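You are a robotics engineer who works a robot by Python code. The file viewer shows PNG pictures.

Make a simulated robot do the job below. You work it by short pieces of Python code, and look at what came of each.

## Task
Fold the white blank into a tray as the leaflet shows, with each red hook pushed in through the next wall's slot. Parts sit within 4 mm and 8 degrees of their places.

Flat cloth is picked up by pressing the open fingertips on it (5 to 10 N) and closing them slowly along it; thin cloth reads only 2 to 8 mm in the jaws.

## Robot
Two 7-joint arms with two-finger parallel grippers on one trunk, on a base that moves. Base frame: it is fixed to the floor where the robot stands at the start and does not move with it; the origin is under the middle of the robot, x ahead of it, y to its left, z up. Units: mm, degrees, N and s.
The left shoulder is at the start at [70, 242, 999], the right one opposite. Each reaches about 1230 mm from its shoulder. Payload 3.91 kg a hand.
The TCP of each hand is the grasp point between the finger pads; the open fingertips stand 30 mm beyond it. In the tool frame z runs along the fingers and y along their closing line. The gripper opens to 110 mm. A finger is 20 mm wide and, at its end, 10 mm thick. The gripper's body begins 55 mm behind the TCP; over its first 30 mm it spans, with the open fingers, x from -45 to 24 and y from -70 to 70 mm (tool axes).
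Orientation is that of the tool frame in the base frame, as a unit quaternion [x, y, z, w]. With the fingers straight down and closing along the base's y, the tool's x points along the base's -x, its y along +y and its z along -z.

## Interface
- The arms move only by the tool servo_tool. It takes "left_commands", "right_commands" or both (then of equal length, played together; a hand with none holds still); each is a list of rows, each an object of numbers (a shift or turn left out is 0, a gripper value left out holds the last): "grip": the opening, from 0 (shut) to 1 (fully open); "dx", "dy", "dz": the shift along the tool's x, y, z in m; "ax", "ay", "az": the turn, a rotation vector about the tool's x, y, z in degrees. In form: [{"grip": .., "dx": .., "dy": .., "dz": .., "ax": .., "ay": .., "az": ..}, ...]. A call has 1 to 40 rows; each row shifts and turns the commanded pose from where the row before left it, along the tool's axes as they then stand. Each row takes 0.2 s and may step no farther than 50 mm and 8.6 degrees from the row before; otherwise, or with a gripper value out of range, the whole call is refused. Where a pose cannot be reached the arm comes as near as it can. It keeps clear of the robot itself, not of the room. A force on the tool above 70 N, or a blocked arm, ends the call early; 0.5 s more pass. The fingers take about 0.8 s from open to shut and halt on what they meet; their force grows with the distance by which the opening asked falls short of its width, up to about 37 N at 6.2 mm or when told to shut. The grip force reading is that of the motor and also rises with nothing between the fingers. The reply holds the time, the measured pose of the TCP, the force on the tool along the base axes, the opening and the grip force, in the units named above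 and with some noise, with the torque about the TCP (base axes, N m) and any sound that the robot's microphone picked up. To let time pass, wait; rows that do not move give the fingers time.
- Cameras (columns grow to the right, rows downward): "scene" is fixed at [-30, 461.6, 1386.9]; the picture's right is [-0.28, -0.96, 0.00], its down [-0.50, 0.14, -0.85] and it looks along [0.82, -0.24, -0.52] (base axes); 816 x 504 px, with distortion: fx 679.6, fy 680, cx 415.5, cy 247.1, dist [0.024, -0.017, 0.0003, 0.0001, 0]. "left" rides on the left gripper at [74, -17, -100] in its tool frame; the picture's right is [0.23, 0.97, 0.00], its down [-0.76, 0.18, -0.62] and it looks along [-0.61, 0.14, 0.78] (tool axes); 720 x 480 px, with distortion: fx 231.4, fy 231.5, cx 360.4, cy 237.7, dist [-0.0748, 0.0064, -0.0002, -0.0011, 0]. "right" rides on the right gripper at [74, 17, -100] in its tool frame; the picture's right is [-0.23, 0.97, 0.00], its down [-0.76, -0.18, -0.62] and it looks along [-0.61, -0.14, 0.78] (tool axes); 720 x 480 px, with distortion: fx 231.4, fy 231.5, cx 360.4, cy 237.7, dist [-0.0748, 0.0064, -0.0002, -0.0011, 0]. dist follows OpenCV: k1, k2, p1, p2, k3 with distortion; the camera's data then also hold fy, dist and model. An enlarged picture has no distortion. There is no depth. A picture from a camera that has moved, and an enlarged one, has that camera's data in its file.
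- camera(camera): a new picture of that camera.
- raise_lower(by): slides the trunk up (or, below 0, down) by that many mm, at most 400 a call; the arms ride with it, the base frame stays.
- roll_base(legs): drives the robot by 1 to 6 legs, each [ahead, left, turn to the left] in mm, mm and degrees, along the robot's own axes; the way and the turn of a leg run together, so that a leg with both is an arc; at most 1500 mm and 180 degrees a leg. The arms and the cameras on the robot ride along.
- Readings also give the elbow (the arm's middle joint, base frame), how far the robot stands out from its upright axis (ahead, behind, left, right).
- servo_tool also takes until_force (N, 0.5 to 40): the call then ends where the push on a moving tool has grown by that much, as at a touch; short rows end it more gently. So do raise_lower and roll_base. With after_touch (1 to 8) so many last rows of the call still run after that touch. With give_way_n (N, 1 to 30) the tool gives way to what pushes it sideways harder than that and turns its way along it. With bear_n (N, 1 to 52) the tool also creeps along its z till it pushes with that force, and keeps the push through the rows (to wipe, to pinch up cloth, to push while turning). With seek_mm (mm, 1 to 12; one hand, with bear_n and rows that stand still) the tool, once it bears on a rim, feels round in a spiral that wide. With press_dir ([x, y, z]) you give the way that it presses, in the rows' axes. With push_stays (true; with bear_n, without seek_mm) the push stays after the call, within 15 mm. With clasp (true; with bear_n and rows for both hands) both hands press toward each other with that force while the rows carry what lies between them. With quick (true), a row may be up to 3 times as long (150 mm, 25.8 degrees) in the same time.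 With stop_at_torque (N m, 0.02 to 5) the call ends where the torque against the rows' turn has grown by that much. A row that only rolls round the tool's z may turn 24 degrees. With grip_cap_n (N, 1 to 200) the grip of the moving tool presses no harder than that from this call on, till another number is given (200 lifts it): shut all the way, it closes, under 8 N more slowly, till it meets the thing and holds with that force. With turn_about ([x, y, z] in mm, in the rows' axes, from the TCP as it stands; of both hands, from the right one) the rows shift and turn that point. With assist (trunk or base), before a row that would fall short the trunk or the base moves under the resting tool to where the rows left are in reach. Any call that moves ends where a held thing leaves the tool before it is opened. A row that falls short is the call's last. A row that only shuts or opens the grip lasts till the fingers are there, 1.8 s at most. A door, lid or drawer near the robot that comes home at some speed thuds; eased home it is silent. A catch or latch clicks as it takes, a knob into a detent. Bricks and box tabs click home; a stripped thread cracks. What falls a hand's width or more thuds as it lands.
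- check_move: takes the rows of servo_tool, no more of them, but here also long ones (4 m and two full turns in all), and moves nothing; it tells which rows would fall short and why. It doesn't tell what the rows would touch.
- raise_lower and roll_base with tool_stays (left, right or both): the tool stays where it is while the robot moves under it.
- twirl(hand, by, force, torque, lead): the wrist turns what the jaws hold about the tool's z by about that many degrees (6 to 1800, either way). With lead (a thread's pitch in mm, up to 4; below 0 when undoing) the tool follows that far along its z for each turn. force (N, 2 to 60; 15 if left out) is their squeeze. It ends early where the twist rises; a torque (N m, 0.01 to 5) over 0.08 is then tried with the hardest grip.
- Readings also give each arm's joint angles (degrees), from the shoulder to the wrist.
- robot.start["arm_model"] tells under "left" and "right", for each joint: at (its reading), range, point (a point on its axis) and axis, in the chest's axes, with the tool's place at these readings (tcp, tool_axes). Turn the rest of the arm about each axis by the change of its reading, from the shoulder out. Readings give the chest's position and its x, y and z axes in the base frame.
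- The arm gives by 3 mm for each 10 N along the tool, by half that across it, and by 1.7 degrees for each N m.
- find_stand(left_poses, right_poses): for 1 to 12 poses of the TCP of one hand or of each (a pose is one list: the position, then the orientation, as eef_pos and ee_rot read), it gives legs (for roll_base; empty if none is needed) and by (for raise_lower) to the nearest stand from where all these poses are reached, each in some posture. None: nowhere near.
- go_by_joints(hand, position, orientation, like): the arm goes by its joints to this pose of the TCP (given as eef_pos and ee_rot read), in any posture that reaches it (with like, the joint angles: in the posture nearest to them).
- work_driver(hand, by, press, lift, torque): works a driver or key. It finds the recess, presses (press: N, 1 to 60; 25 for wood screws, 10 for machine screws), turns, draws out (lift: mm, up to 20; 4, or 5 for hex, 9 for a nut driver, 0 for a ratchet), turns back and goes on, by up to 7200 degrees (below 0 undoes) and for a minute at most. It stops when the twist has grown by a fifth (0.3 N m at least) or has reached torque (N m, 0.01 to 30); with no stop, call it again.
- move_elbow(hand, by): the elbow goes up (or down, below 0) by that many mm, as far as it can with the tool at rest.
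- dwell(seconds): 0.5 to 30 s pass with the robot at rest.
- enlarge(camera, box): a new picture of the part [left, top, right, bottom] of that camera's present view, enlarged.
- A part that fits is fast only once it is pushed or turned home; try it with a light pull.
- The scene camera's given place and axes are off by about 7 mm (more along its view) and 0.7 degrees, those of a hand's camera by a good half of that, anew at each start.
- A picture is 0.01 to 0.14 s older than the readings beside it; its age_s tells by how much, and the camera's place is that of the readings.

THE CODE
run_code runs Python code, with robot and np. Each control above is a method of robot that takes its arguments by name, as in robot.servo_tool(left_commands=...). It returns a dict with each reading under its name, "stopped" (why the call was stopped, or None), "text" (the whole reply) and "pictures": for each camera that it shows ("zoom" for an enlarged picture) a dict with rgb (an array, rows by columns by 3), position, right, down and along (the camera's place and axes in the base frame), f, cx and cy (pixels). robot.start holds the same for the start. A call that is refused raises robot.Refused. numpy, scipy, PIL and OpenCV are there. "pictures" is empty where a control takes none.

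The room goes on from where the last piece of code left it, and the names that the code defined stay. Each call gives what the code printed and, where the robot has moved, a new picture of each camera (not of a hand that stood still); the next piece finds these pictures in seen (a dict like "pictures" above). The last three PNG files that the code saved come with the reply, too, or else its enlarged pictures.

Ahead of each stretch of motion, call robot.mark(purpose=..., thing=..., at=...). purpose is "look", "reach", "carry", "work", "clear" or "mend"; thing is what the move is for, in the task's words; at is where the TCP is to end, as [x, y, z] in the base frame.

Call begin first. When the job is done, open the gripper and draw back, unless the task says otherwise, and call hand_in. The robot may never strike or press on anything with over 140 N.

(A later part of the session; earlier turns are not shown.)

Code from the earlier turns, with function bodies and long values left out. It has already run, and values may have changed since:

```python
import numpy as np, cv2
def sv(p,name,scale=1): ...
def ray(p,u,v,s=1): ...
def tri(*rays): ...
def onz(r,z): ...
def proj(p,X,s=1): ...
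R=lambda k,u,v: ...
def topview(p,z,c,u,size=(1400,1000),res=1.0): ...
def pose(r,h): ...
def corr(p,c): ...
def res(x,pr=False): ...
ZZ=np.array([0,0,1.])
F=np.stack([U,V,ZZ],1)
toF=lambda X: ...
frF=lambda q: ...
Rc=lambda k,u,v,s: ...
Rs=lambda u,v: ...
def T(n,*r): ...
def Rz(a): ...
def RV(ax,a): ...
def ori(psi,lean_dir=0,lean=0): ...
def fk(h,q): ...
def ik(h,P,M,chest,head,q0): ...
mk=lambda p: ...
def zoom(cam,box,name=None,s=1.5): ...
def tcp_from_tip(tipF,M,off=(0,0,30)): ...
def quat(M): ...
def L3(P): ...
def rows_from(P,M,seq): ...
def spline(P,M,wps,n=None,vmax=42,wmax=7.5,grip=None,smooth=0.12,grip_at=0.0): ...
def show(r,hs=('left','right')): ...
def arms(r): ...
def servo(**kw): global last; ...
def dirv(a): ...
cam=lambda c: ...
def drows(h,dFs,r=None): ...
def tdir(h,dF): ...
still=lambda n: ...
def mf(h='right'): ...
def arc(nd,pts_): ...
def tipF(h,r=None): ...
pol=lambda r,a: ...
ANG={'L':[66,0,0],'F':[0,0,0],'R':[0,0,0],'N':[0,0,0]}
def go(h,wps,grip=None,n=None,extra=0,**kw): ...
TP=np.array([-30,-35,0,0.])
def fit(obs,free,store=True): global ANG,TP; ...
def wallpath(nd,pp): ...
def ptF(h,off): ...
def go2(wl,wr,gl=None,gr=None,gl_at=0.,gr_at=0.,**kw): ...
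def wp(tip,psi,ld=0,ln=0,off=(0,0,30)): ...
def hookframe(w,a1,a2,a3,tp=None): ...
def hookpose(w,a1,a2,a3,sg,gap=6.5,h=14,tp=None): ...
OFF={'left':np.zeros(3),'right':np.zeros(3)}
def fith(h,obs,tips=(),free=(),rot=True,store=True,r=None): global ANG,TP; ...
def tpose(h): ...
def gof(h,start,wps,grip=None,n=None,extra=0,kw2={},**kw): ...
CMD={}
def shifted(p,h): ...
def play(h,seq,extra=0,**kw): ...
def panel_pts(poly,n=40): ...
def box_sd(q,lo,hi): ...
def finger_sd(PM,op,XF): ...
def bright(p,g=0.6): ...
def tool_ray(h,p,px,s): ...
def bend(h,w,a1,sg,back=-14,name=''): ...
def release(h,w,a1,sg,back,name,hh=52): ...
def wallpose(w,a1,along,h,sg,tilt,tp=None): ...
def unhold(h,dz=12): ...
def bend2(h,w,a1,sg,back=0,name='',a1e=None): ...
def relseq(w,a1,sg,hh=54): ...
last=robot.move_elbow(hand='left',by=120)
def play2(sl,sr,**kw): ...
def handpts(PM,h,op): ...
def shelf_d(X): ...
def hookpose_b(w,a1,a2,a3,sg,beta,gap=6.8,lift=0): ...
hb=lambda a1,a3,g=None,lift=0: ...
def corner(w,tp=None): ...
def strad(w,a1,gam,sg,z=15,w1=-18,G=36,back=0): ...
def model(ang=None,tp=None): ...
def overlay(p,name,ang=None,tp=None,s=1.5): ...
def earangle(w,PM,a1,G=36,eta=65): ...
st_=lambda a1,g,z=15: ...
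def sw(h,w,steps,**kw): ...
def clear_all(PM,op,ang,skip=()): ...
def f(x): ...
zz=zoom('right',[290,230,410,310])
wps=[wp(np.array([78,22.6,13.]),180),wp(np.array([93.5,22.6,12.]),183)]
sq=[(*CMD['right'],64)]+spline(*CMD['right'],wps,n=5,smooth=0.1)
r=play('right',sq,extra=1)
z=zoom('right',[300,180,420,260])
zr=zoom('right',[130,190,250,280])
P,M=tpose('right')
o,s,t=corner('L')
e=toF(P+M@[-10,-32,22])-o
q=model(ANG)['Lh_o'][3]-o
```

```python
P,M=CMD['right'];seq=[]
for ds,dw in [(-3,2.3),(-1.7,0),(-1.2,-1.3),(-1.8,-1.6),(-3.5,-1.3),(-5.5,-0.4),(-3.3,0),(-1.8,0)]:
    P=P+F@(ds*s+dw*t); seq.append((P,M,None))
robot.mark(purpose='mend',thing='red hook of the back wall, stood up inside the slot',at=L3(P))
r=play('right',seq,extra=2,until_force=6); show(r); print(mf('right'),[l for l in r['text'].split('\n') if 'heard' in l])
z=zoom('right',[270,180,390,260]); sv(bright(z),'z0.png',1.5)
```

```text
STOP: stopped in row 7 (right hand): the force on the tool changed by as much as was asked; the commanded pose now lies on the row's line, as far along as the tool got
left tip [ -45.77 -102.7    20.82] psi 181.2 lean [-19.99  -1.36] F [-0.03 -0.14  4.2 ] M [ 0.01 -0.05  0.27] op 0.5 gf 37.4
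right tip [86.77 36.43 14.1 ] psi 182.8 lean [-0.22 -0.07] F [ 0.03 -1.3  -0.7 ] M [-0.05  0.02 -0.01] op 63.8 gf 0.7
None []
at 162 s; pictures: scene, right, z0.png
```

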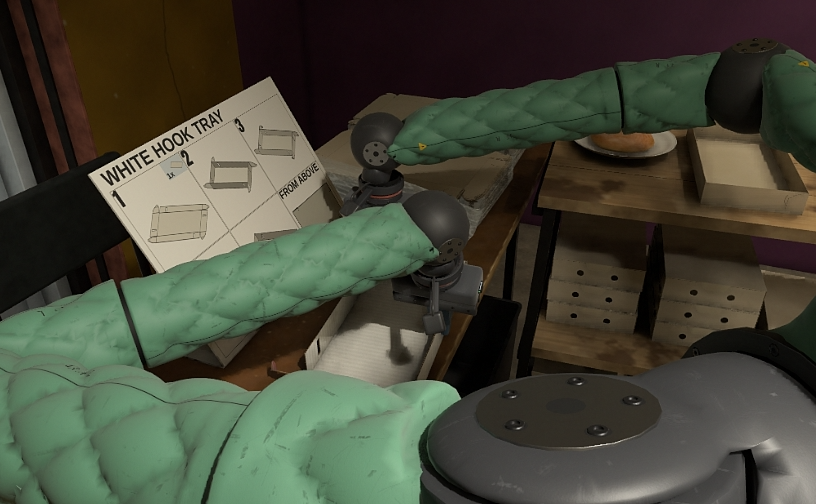

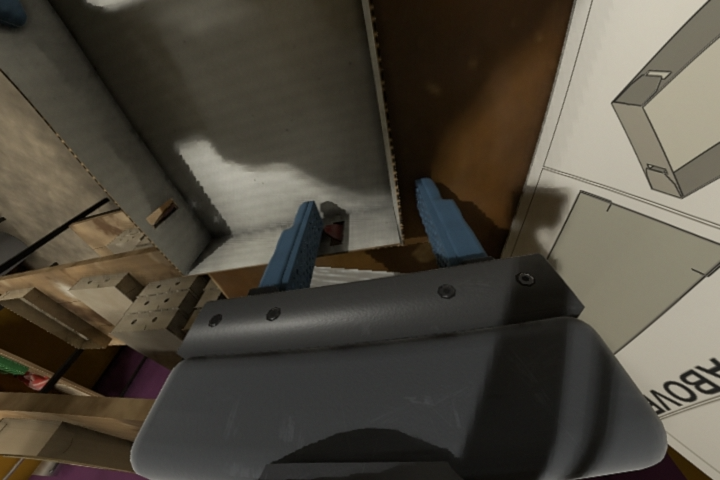

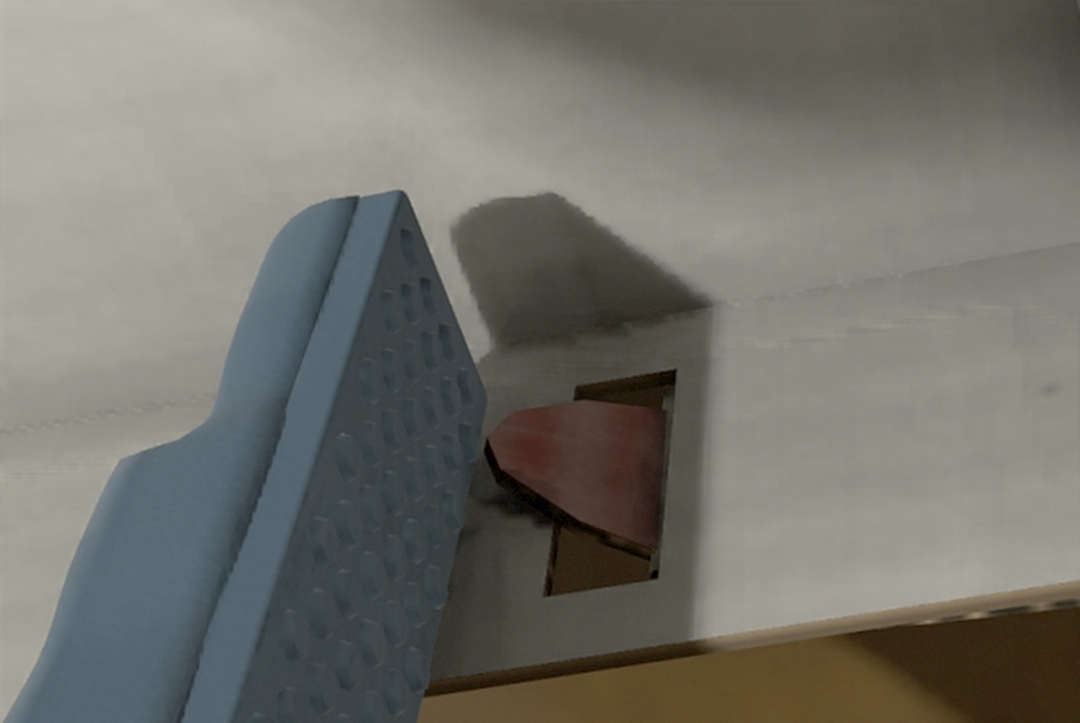

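```python
z=zoom('right',[295,180,415,260]); sv(bright(z),'z0.png',2)
zr=zoom('right',[130,190,250,280]); sv(bright(zr),'z1.png',1.5)
```

```text
at 162 s; pictures: z0.png, z1.png
```

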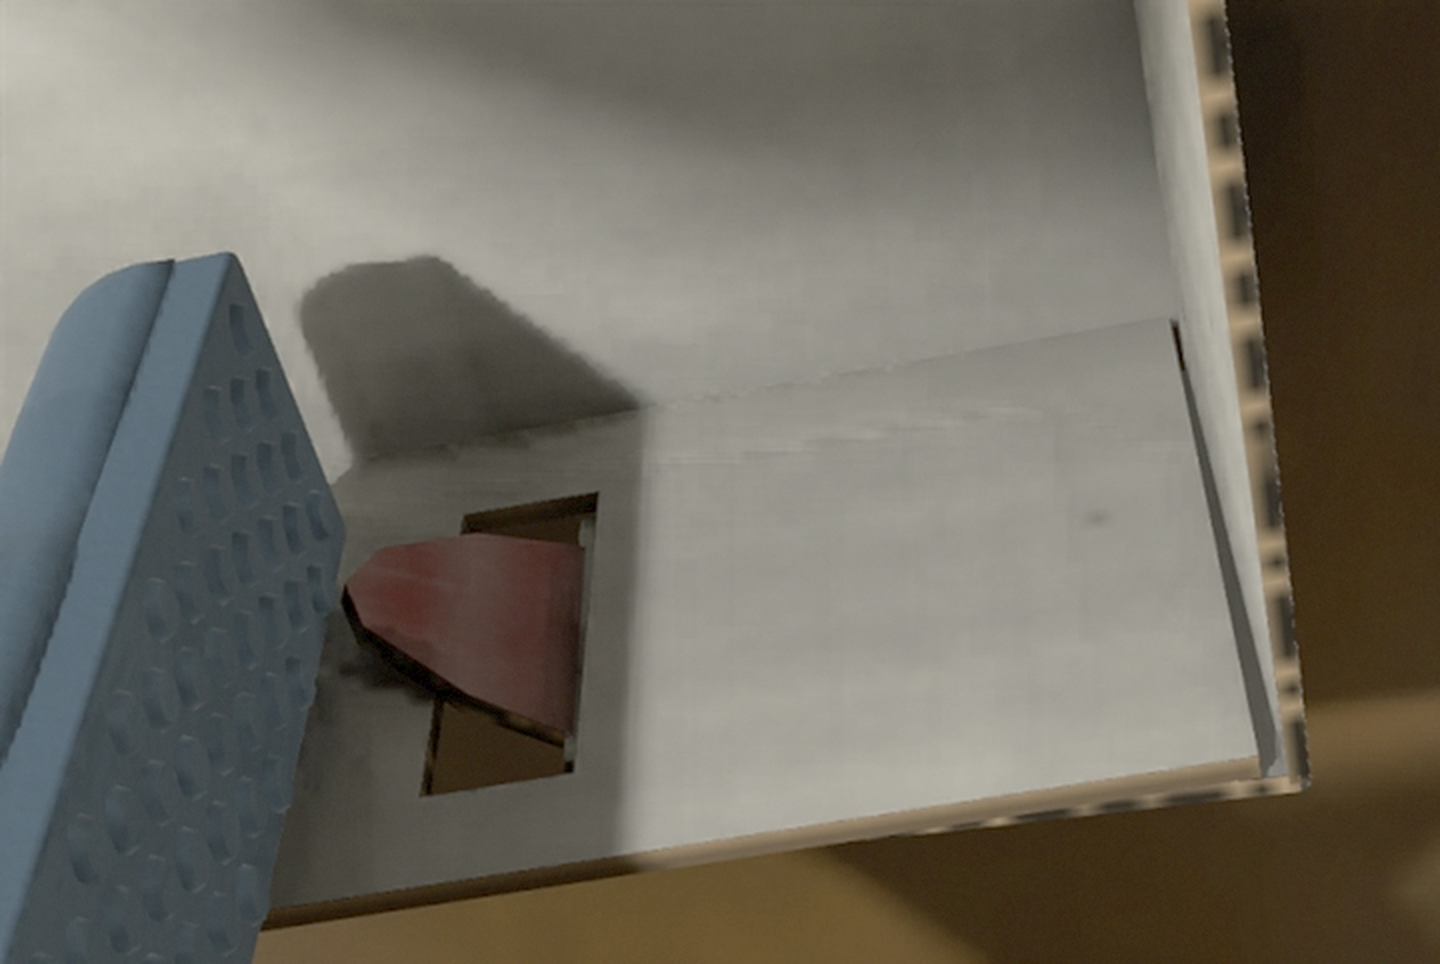

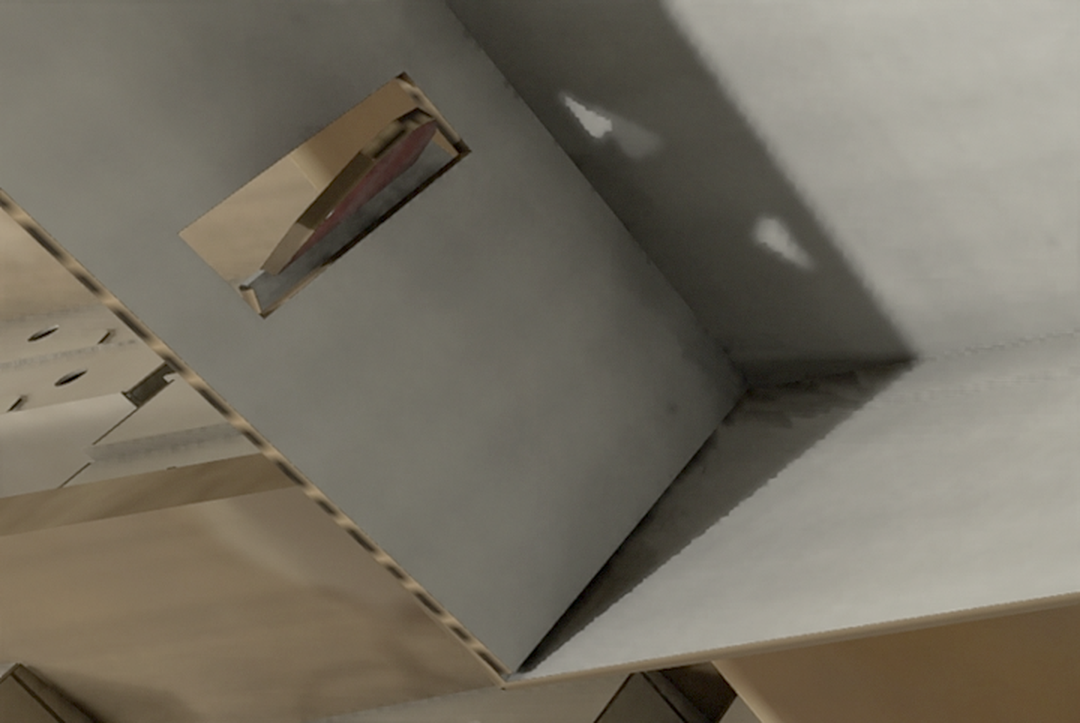

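```python
zs=shifted(z,'right');zrs=shifted(zr,'right');TP0=TP.copy()
fit([(zs,2,'F',0,(1170,319)),(zs,2,'F',1,(1254,755)),(zs,2,'Fs',0,(599,492)),(zs,2,'Fs',1,(574,772)),(zs,2,'Fs',2,(420,797)),(zs,2,'Fs',3,(463,515)),(zs,2,'Lh',3,(346,584)),(zs,2,'L',2,(1285,785)),
 (zrs,1.5,'Rs',0,(471,151)),(zrs,1.5,'Rs',1,(264,319)),(zrs,1.5,'Rs',3,(403,71)),(zrs,1.5,'R',0,(750,387))],['u','v','z','yaw','F0','L0','L2'])
P,M=tpose('right'); o,s,t=corner('L')
e=toF(P+M@[-10,-32,22])-o; print('edge s,w,z',e@s,e@t,e[2])
q=model(ANG)['Lh_o'][3]-o; print('hook tip',q@s,q@t,q[2])
print(proj(zs,np.array([P+M@[-10,-32,30],P+M@[10,-32,30]]),2))
overlay(bright(zs),'o1',ANG,s=2)
```

```text
{'u': -36.2, 'v': -28.01, 'z': -0.47, 'yaw': 1.87, 'F0': 89.69, 'L0': 89.14, 'L2': 30.63} res [-0.1 -0.3  0.3 -0.1 -0.1  0.1 -0.2  0.  -0.  -0.  -0.   0.1  0.7  0.2 -0.4  0.  -0.2  0.1  0.  -0.1 -0.1  0.2  0.2 -0.3]
edge s,w,z 48.02497299832085 -3.7615100216356487 22.590276838799582
hook tip 49.49027244250404 -3.6209425072931802 20.77640752143576
[[388.88 538.66]
 [276.62 245.85]]
at 162 s; pictures: o1.png
```

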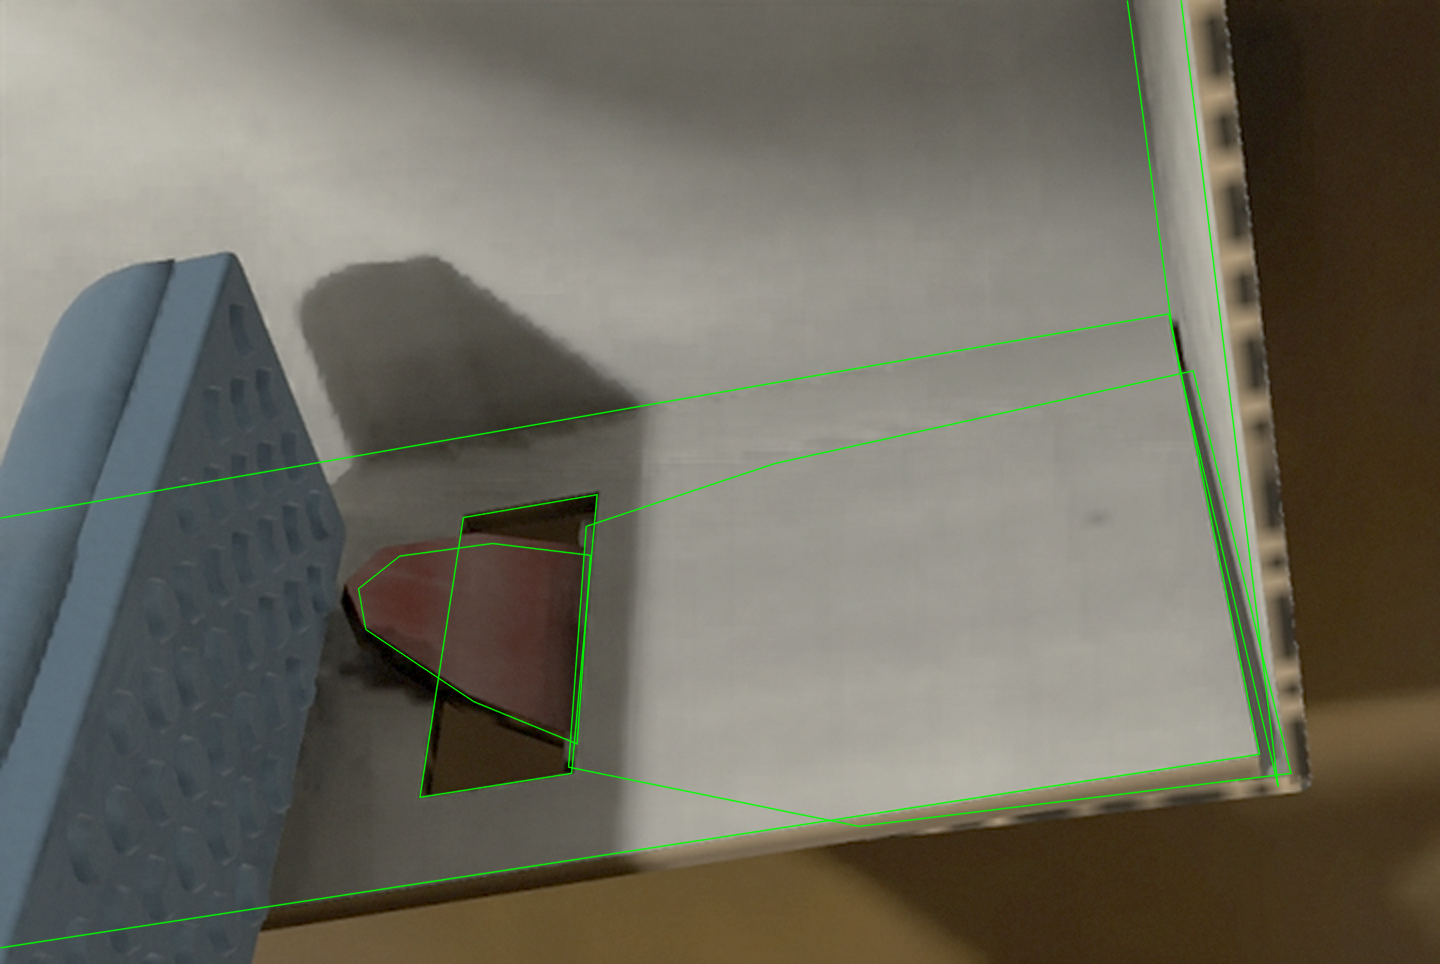

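```python
TP[2]=0
robot.mark(purpose='mend',thing='red hook of the back wall, stood up inside the slot',at=L3(pose(last,'right')[0]+F@(-7.4*s-4.5*t)))
r=sw('right','L',[(0.8,1.3),(0,1.5),(-1.8,0),(-1.6,-0.9),(-1.2,-2.0),(-1.6,-2.2),(0,0),(0,0)]); print(mf('right'),mf('left'))
z=zoom('right',[295,180,415,260]); sv(bright(z),'z0.png',1.5)
```

```text
left tip [ -47.29 -101.15   20.73] psi 181.6 lean [-20.02  -1.69] F [-1.45  3.6   5.  ] M [ 0.14 -0.05  0.43] op 0.6 gf 37.0
right tip [87.2  38.92 13.6 ] psi 182.8 lean [-0.36  0.  ] F [ 2.48 -3.15 -0.1 ] M [-0.05 -0.03  0.03] op 64.4 gf 1.0
[]
[ 1.79 -2.35 -0.41] [-1.34  3.28  4.15]
at 163 s; pictures: scene, right, z0.png
```

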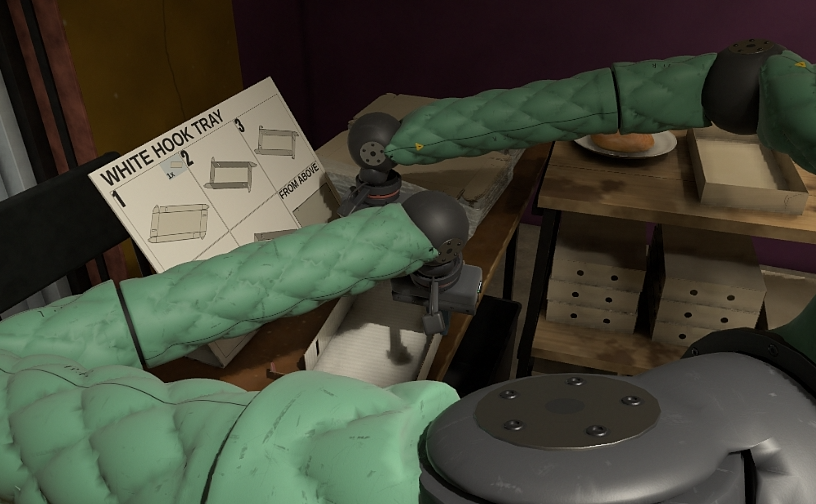

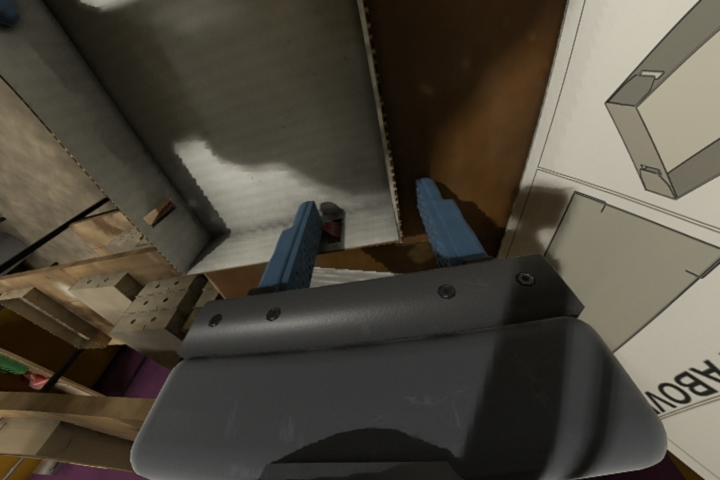

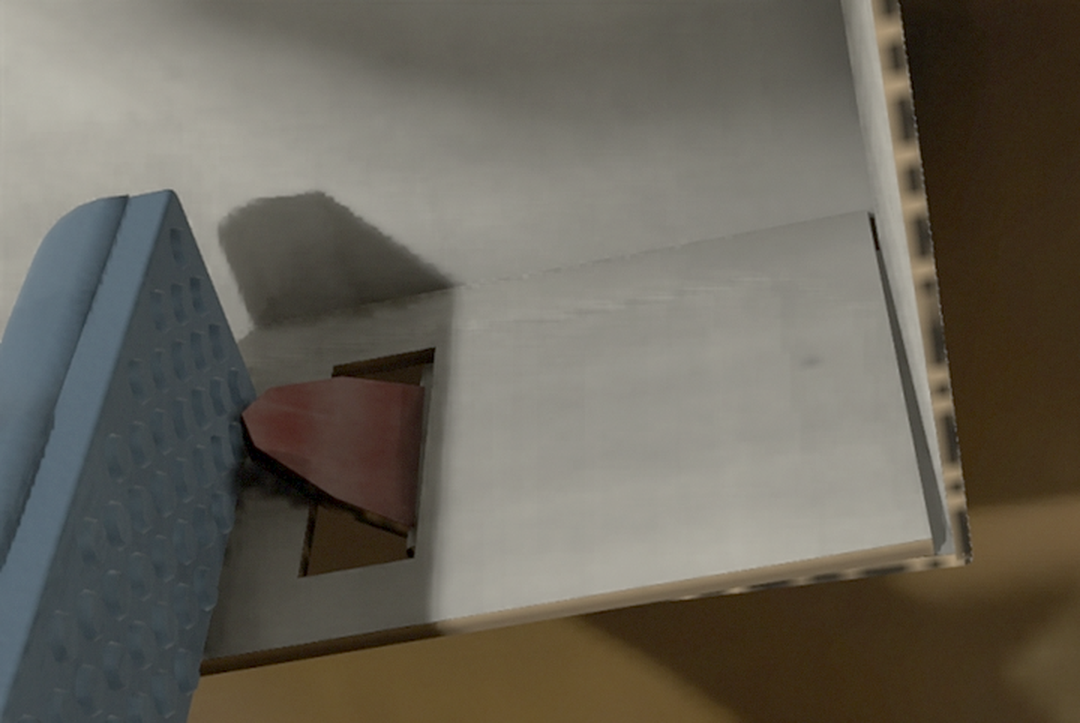

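```python
robot.mark(purpose='mend',thing='red hook of the back wall, stood up inside the slot',at=L3(pose(last,'right')[0]+F@(10.5*s+2.4*t)))
rr=drows('right',[5*s+2.2*t,5.5*s+0.2*t])+[dict(grip=0)]+still(4)
r=servo(right_commands=rr,grip_cap_n=14); show(r); print(mf('right'),mf('left'),[l for l in r['text'].split('\n') if 'heard' in l])
z=zoom('right',[295,180,415,260]); sv(bright(z),'z0.png',1.5)
```

```text
left tip [ -46.74 -103.95   21.52] psi 181.2 lean [-19.99  -1.36] F [ 0.19 -0.11  4.7 ] M [ 0.14 -0.12  0.25] op 0.5 gf 36.8
right tip [88.1  29.15 13.1 ] psi 182.7 lean [-0.11 -0.04] F [-0.28 -0.67  1.1 ] M [-0.12  0.04 -0.21] op 50.5 gf 11.4
[ 0.17 -0.29  1.17] [0.18 0.75 4.28] []
at 167 s; pictures: scene, right, z0.png
```

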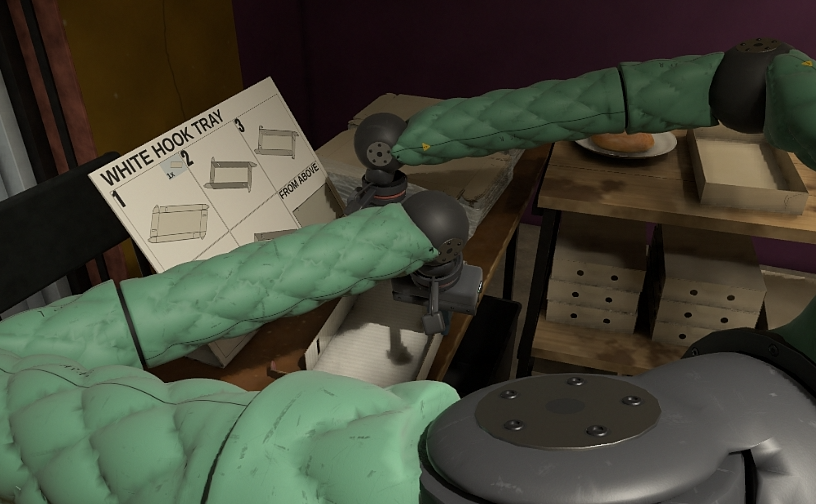

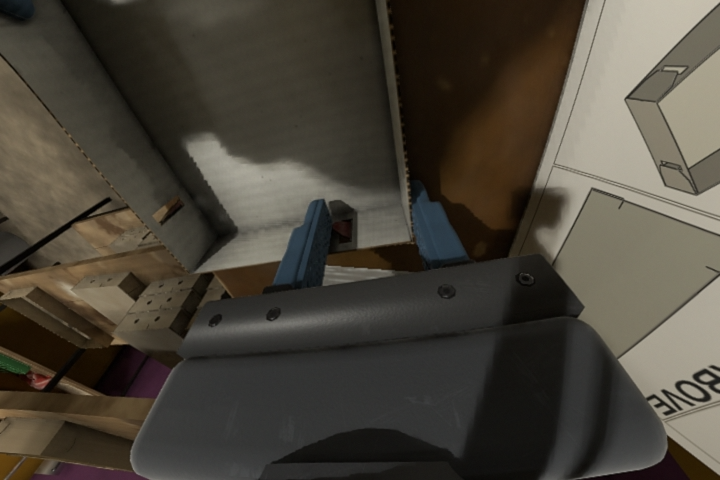

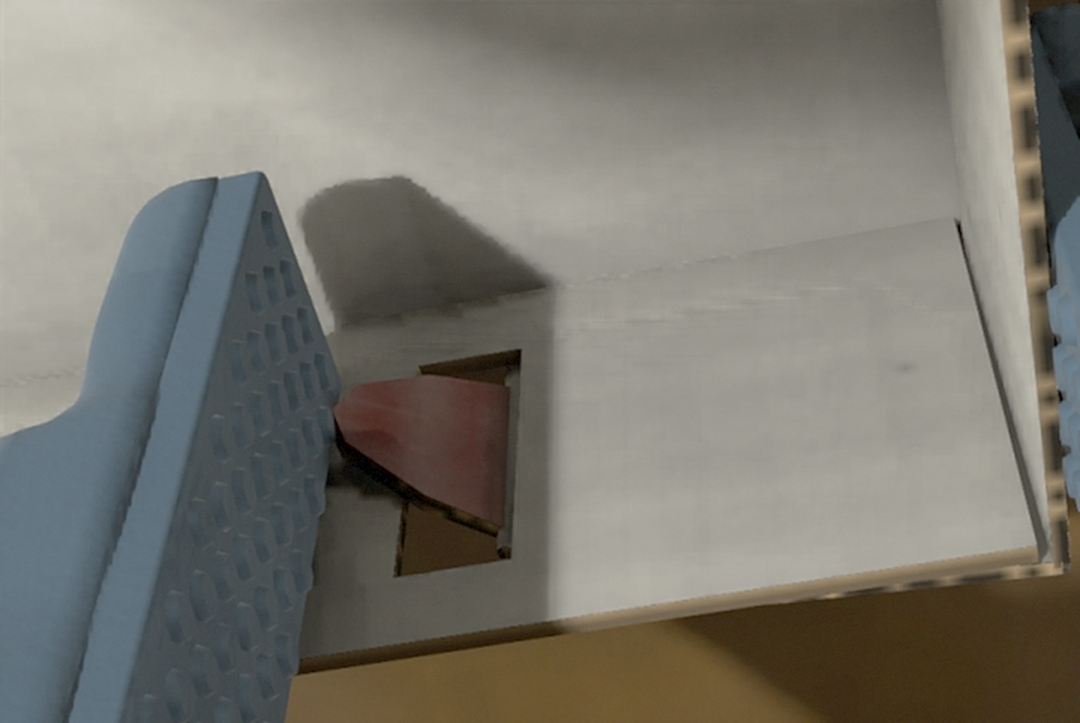

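```python
zs=shifted(z,'right')
fit([(zs,1.5,'F',0,(956,219)),(zs,1.5,'F',1,(1035,546)),(zs,1.5,'Fs',0,(521,349)),(zs,1.5,'Fs',1,(511,558)),(zs,1.5,'Fs',2,(395,576)),(zs,1.5,'Fs',3,(419,366))],['u','v','yaw'])
st=tpose('right'); o,s,t=corner('L')
print(toF(st[0]+30*st[1][:,2]))
G_=wallpose('L',90,95,19,-1,0)
mid=(st[0]+F@(-14*t+0*s+4*ZZ),st[1])
CMD['right']=st
robot.mark(purpose='reach',thing='back wall of the tray, to hold it',at=L3(G_[0]))
sq=[(*st,56)]+[(*mid,None)]+[(P,M,24) for P,M,_ in spline(*mid,[G_],n=2)]
r=play('right',sq,extra=2,grip_cap_n=200); show(r)
p=cam('right'); overlay(bright(shifted(p,'right')),'o1',ANG,s=2)
zz=zoom('right',[300,160,420,260]); sv(bright(zz),'z0.png',1.5)
```

```text
{'u': -36.3, 'v': -25.31, 'yaw': 1.08} res [-0.4  0.1  0.  -0.   0.1  0.1  0.1 -0.1  0.1 -0.2  0.1  0.1]
[88.57 28.65 13.59]
left tip [ -46.93 -104.78   21.51] psi 180.8 lean [-19.99  -0.94] F [-1.61 -0.48  3.1 ] M [-0.   -0.01  0.04] op 0.5 gf 36.8
right tip [57.59 52.51 18.7 ] psi 181.5 lean [-0.11 -0.03] F [-0.11  0.89  0.2 ] M [-0.04 -0.01  0.  ] op 23.7 gf 0.0
at 169 s; pictures: scene, right, o1.png, z0.png
```

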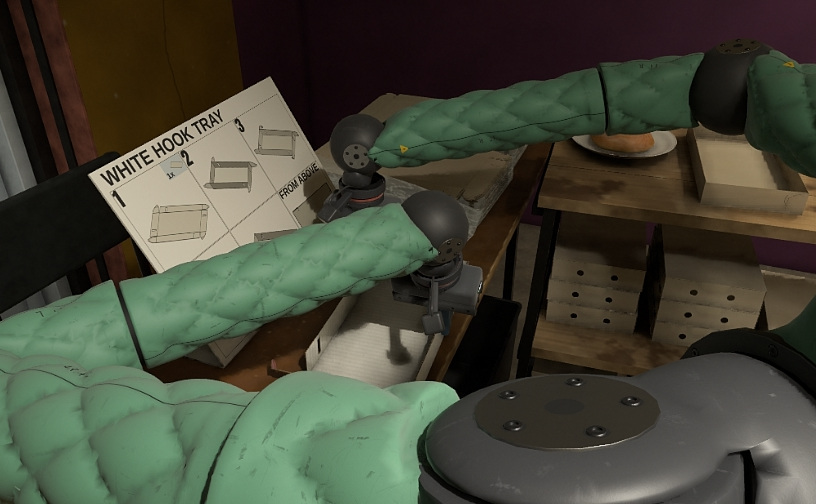

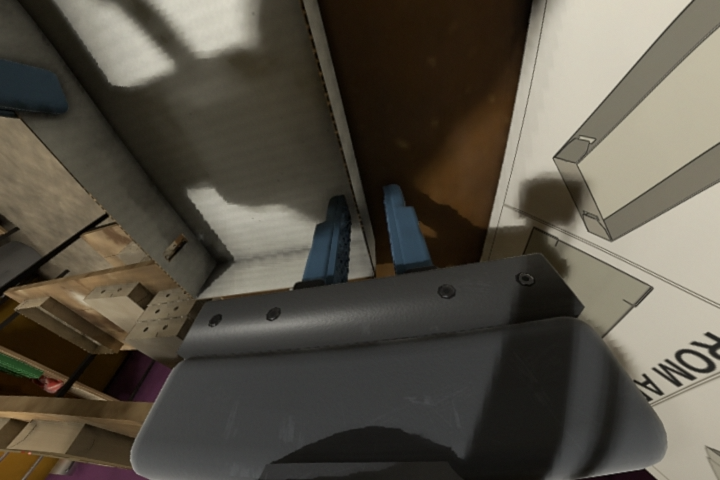

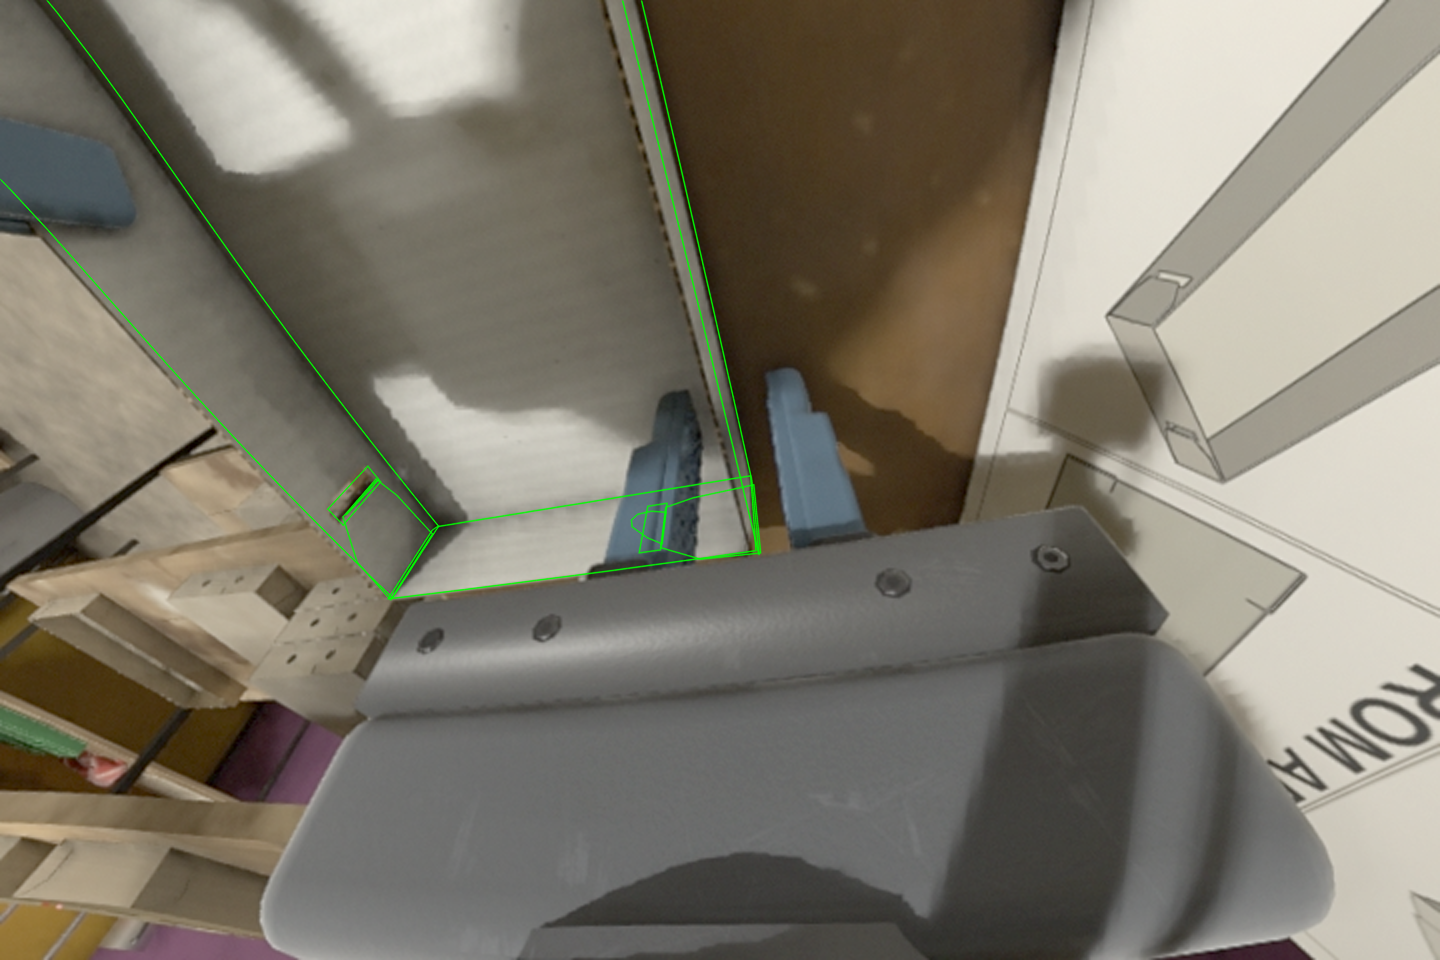

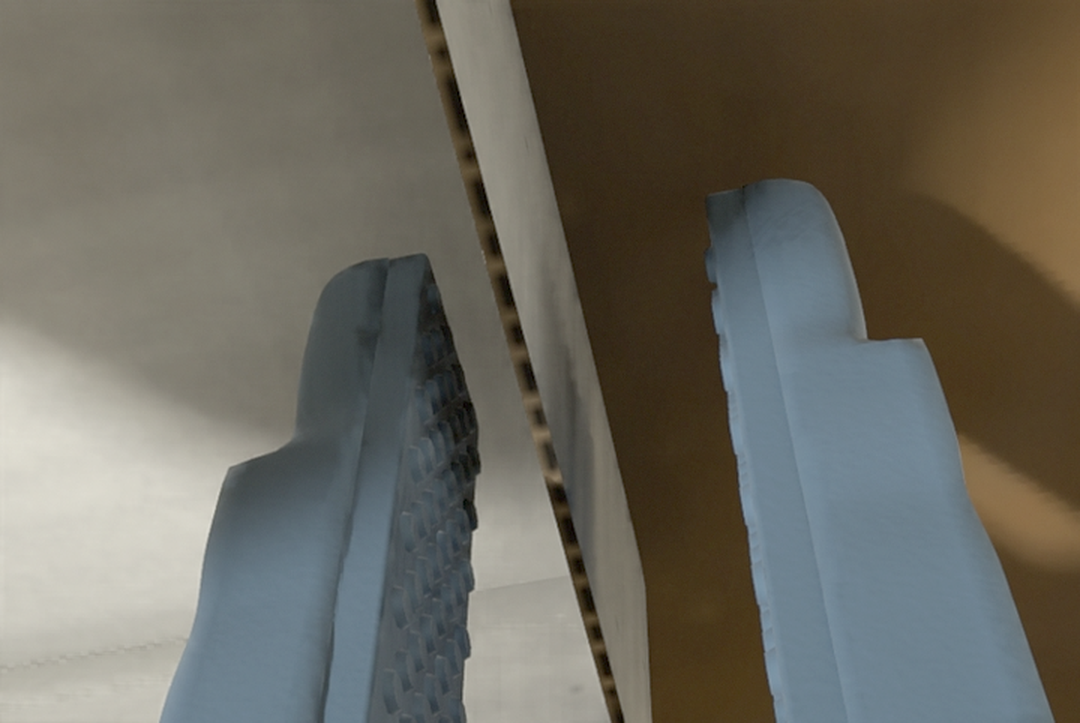

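```python
rr=drows('right',[2.5*s]); rr[0]['grip']=0
r=servo(right_commands=rr+still(2)+drows('right',[-1.5*ZZ])+still(1)); show(r)
TP[1]-=2.5; TP[3]=1.3; ANG['L']=[90,90,31]; ANG['F']=[90,90,62]
print(OFF)
st=tpose('left'); tip0=toF(st[0]+30*st[1][:,2])
A=strad('N',45,0,1,z=50,back=5); tipA=toF(A[0]+30*A[1][:,2]); print(tip0,tipA)
wps=[(st[0]+F@np.array([-10,0,45.]),st[1]),wp(tipA+[8,-5,18],181.3),A]
sq=spline(*st,wps,smooth=0.08)
q=np.array(last['left_joint angles'])
for P,M,g in sq:
    q,e,el=ik('left',P,M,np.array(last['chest position']),0,q)
    print(np.round(toF(P+30*M[:,2]),1),clear_all((P,M),36,ANG),np.round(q),np.round(toF(el)))
print(robot.check_move(left_commands=rows_from(*st,sq))['text'])
```

```text
left tip [ -46.8  -104.44   21.51] psi 181.0 lean [-19.97  -0.96] F [0.49 1.42 4.2 ] M [-0.01  0.1   0.03] op 0.5 gf 37.5
right tip [57.85 49.96 19.4 ] psi 181.5 lean [-0.1   0.33] F [0.14 0.33 3.9 ] M [-0.12  0.02 -0.03] op 0.4 gf 37.3
{'left': array([-0.3,  0. ,  0. ]), 'right': array([ 0.47, -0.51,  0.49])}
[ -47.1  -104.44   21.51] [-222.69   44.03   50.  ]
[ -50.  -104.4   34.4] ('R', 17.6) [ 68.  50. -80. 128.  60. -79.  44.] [-520.  199.  226.]
[ -58.2 -101.6   58.2] ('R', 19.1) [ 69.  51. -79. 129.  63. -80.  44.] [-527.  203.  238.]
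[-82.6 -81.2  66.5] ('R', 21.2) [ 70.  54. -78. 129.  67. -82.  41.] [-552.  208.  250.]
[-111.5  -54.8   66.6] ('R', 32.2) [ 70.  57. -77. 129.  71. -83.  38.] [-583.  211.  260.]
[-140.4  -28.5   66.9] ('L', 52.5) [ 70.  61. -77. 129.  74. -85.  35.] [-614.  213.  270.]
[-169.4   -2.1   67.2] ('L', 31.5) [ 70.  64. -77. 129.  77. -87.  31.] [-643.  212.  280.]
[-198.4   24.2   67.6] ('L', 28.4) [ 70.  67. -77. 128.  80. -89.  27.] [-671.  210.  289.]
[-217.2   40.3   60.8] ('N', 31.3) [ 70.  69. -77. 128.  81. -89.  25.] [-689.  208.  293.]
[-222.7   44.    50. ] ('N', 21.1) [ 69.  70. -78. 127.  80. -88.  24.] [-696.  206.  291.]
every row is in reach
at 170 s; pictures: scene, right
```

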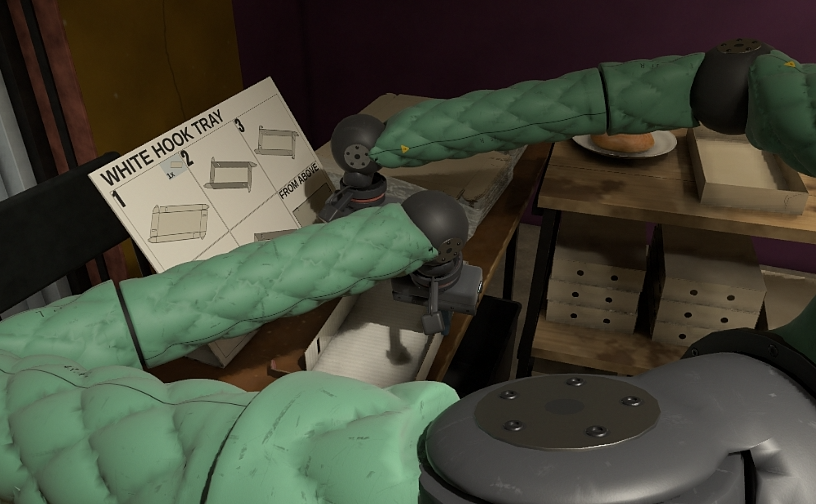

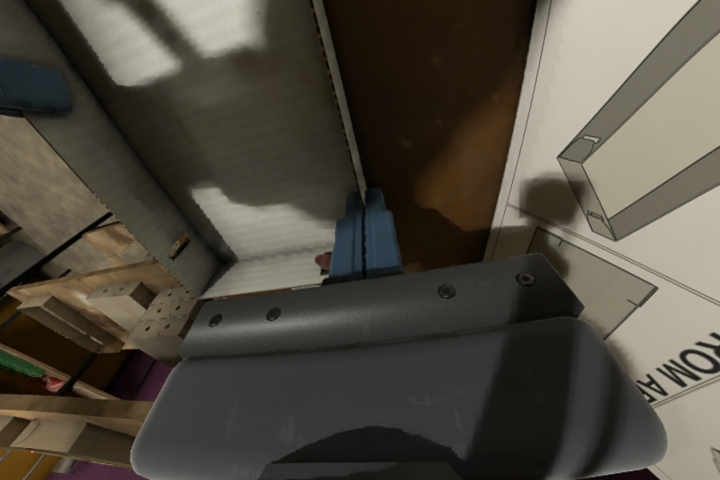

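```python
robot.mark(purpose='reach',thing='near wall and its ear',at=L3(A[0]))
CMD['left']=st
r=play('left',[(*st,36)]+sq,extra=1); show(r); arms(r)
p=cam('left'); overlay(bright(shifted(p,'left')),'o1',ANG,s=2)
z=zoom('left',[260,130,460,270]); sv(bright(z),'z0.png',2)
m=model(ANG)
for k in ('L','Ls','Ns','Ne','Nh'): print(k,np.round(proj(shifted(z,'left'),frF(m[k]),2)).tolist())
```

```text
left tip [-220.71   45.45   49.7 ] psi 181.4 lean [-0.04 -0.25] F [-0.06  0.8  -0.4 ] M [ 0.03  0.02 -0.03] op 35.3 gf 0.1
right tip [57.54 49.88 19.3 ] psi 181.5 lean [-0.1   0.33] F [-0.77 -0.64  4.1 ] M [-0.11  0.04 -0.04] op 0.4 gf 37.5
left [70.6, 69.9, -78.5, 128.4, 79.9, -88.8, 25.4] elbow [-700.  206.  294.]
right [90.1, 5.7, -102.7, 76.3, -87.3, 77.6, -77.2] elbow [ 137. -436.  353.]
chest [65.0, 104.6, 1120.7]
L [[648.0, 577.0], [634.0, 774.0], [384.0, 1712.0], [412.0, 1531.0], [414.0, 1520.0]]
Ls [[595.0, 814.0], [582.0, 944.0], [571.0, 987.0], [584.0, 856.0]]
Ns [[-296.0, 368.0], [-418.0, 283.0], [-330.0, 302.0], [-221.0, 383.0]]
Ne [[670.0, 574.0], [861.0, 611.0], [952.0, 625.0], [1012.0, 592.0], [906.0, 548.0], [716.0, 503.0]]
Nh [[955.0, 617.0], [970.0, 659.0], [989.0, 695.0], [1004.0, 707.0], [1012.0, 697.0], [1010.0, 641.0], [1002.0, 590.0]]
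at 173 s; pictures: scene, left, o1.png, z0.png
```

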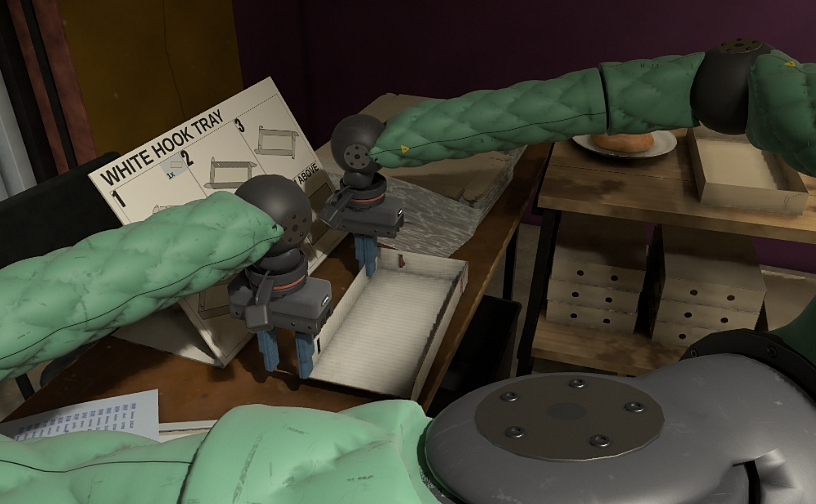

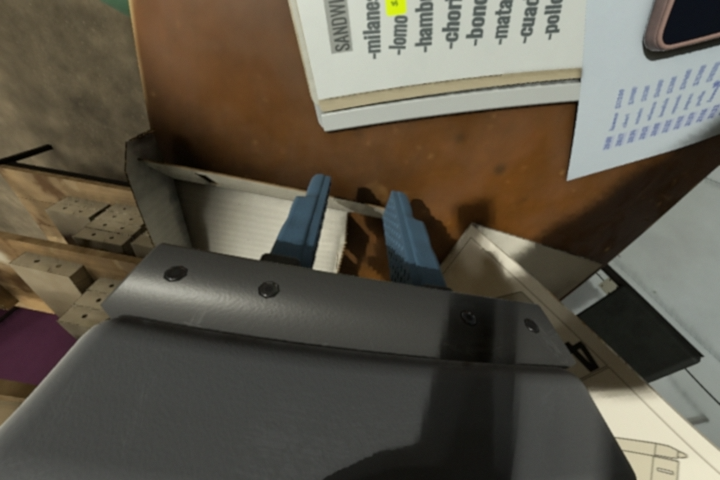

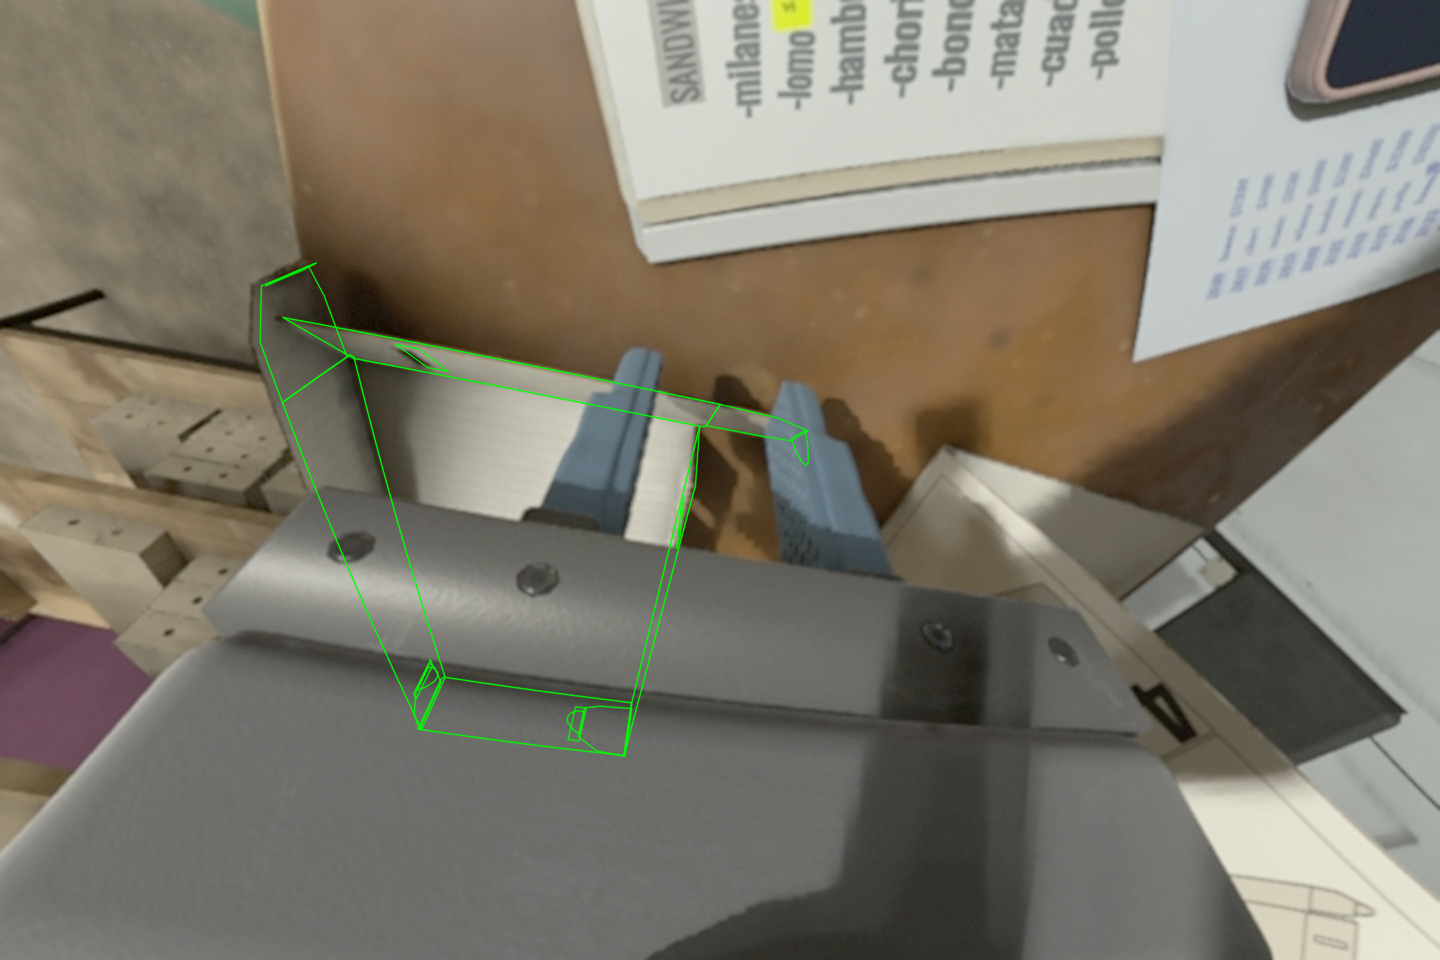

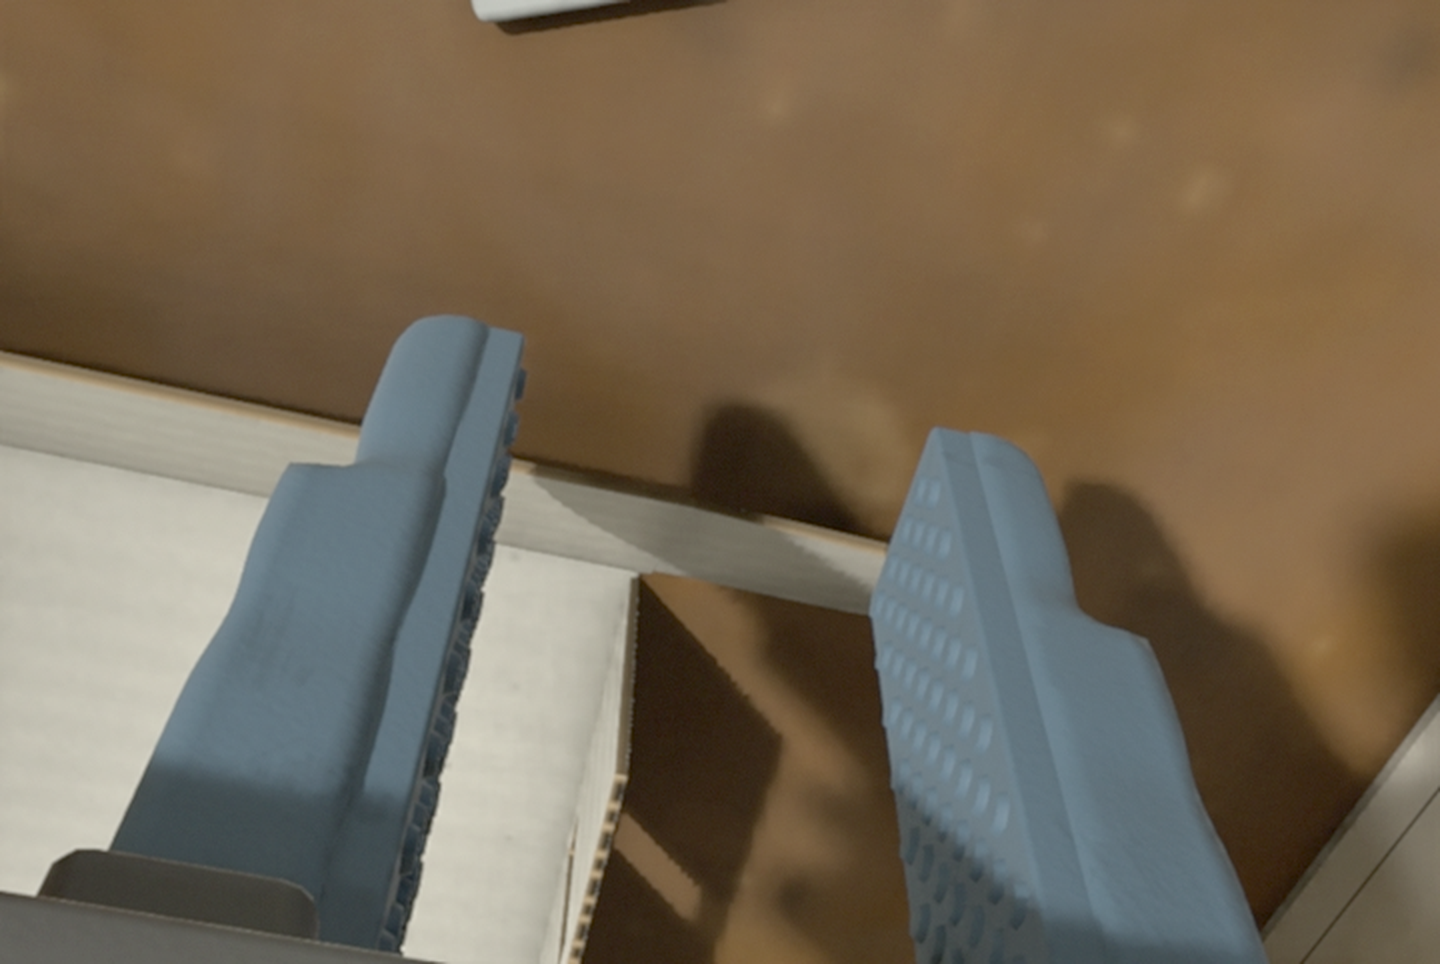

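```python
fith('left',[(z,2,'L',0,(630,577),1),(z,2,'L',1,(614,774),1),(p,2,'N',1,(276,316),1)],free=('N0','yaw'))
P,M=tpose('left'); print(toF(P+30*M[:,2]), toF(CMD['left'][0]+30*CMD['left'][1][:,2]))
# pose implied by the picture itself
def pic_tip(p,h):
    P,M=pose(last,h); c=cam(h); return None
zs=zoom('scene',[270,230,490,420]); sv(bright(zs,0.8),'z1.png',1.5)
```

```text
off [-1.04  0.93 -0.62] rot [0.06 0.08 0.03] {'N0': 42.83, 'yaw': 1.83} res [ 0.  -0.1 -0.   0.1  0.   0. ]
[-221.75   46.38   49.08] [-222.69   44.03   50.  ]
at 173 s; pictures: z1.png
```

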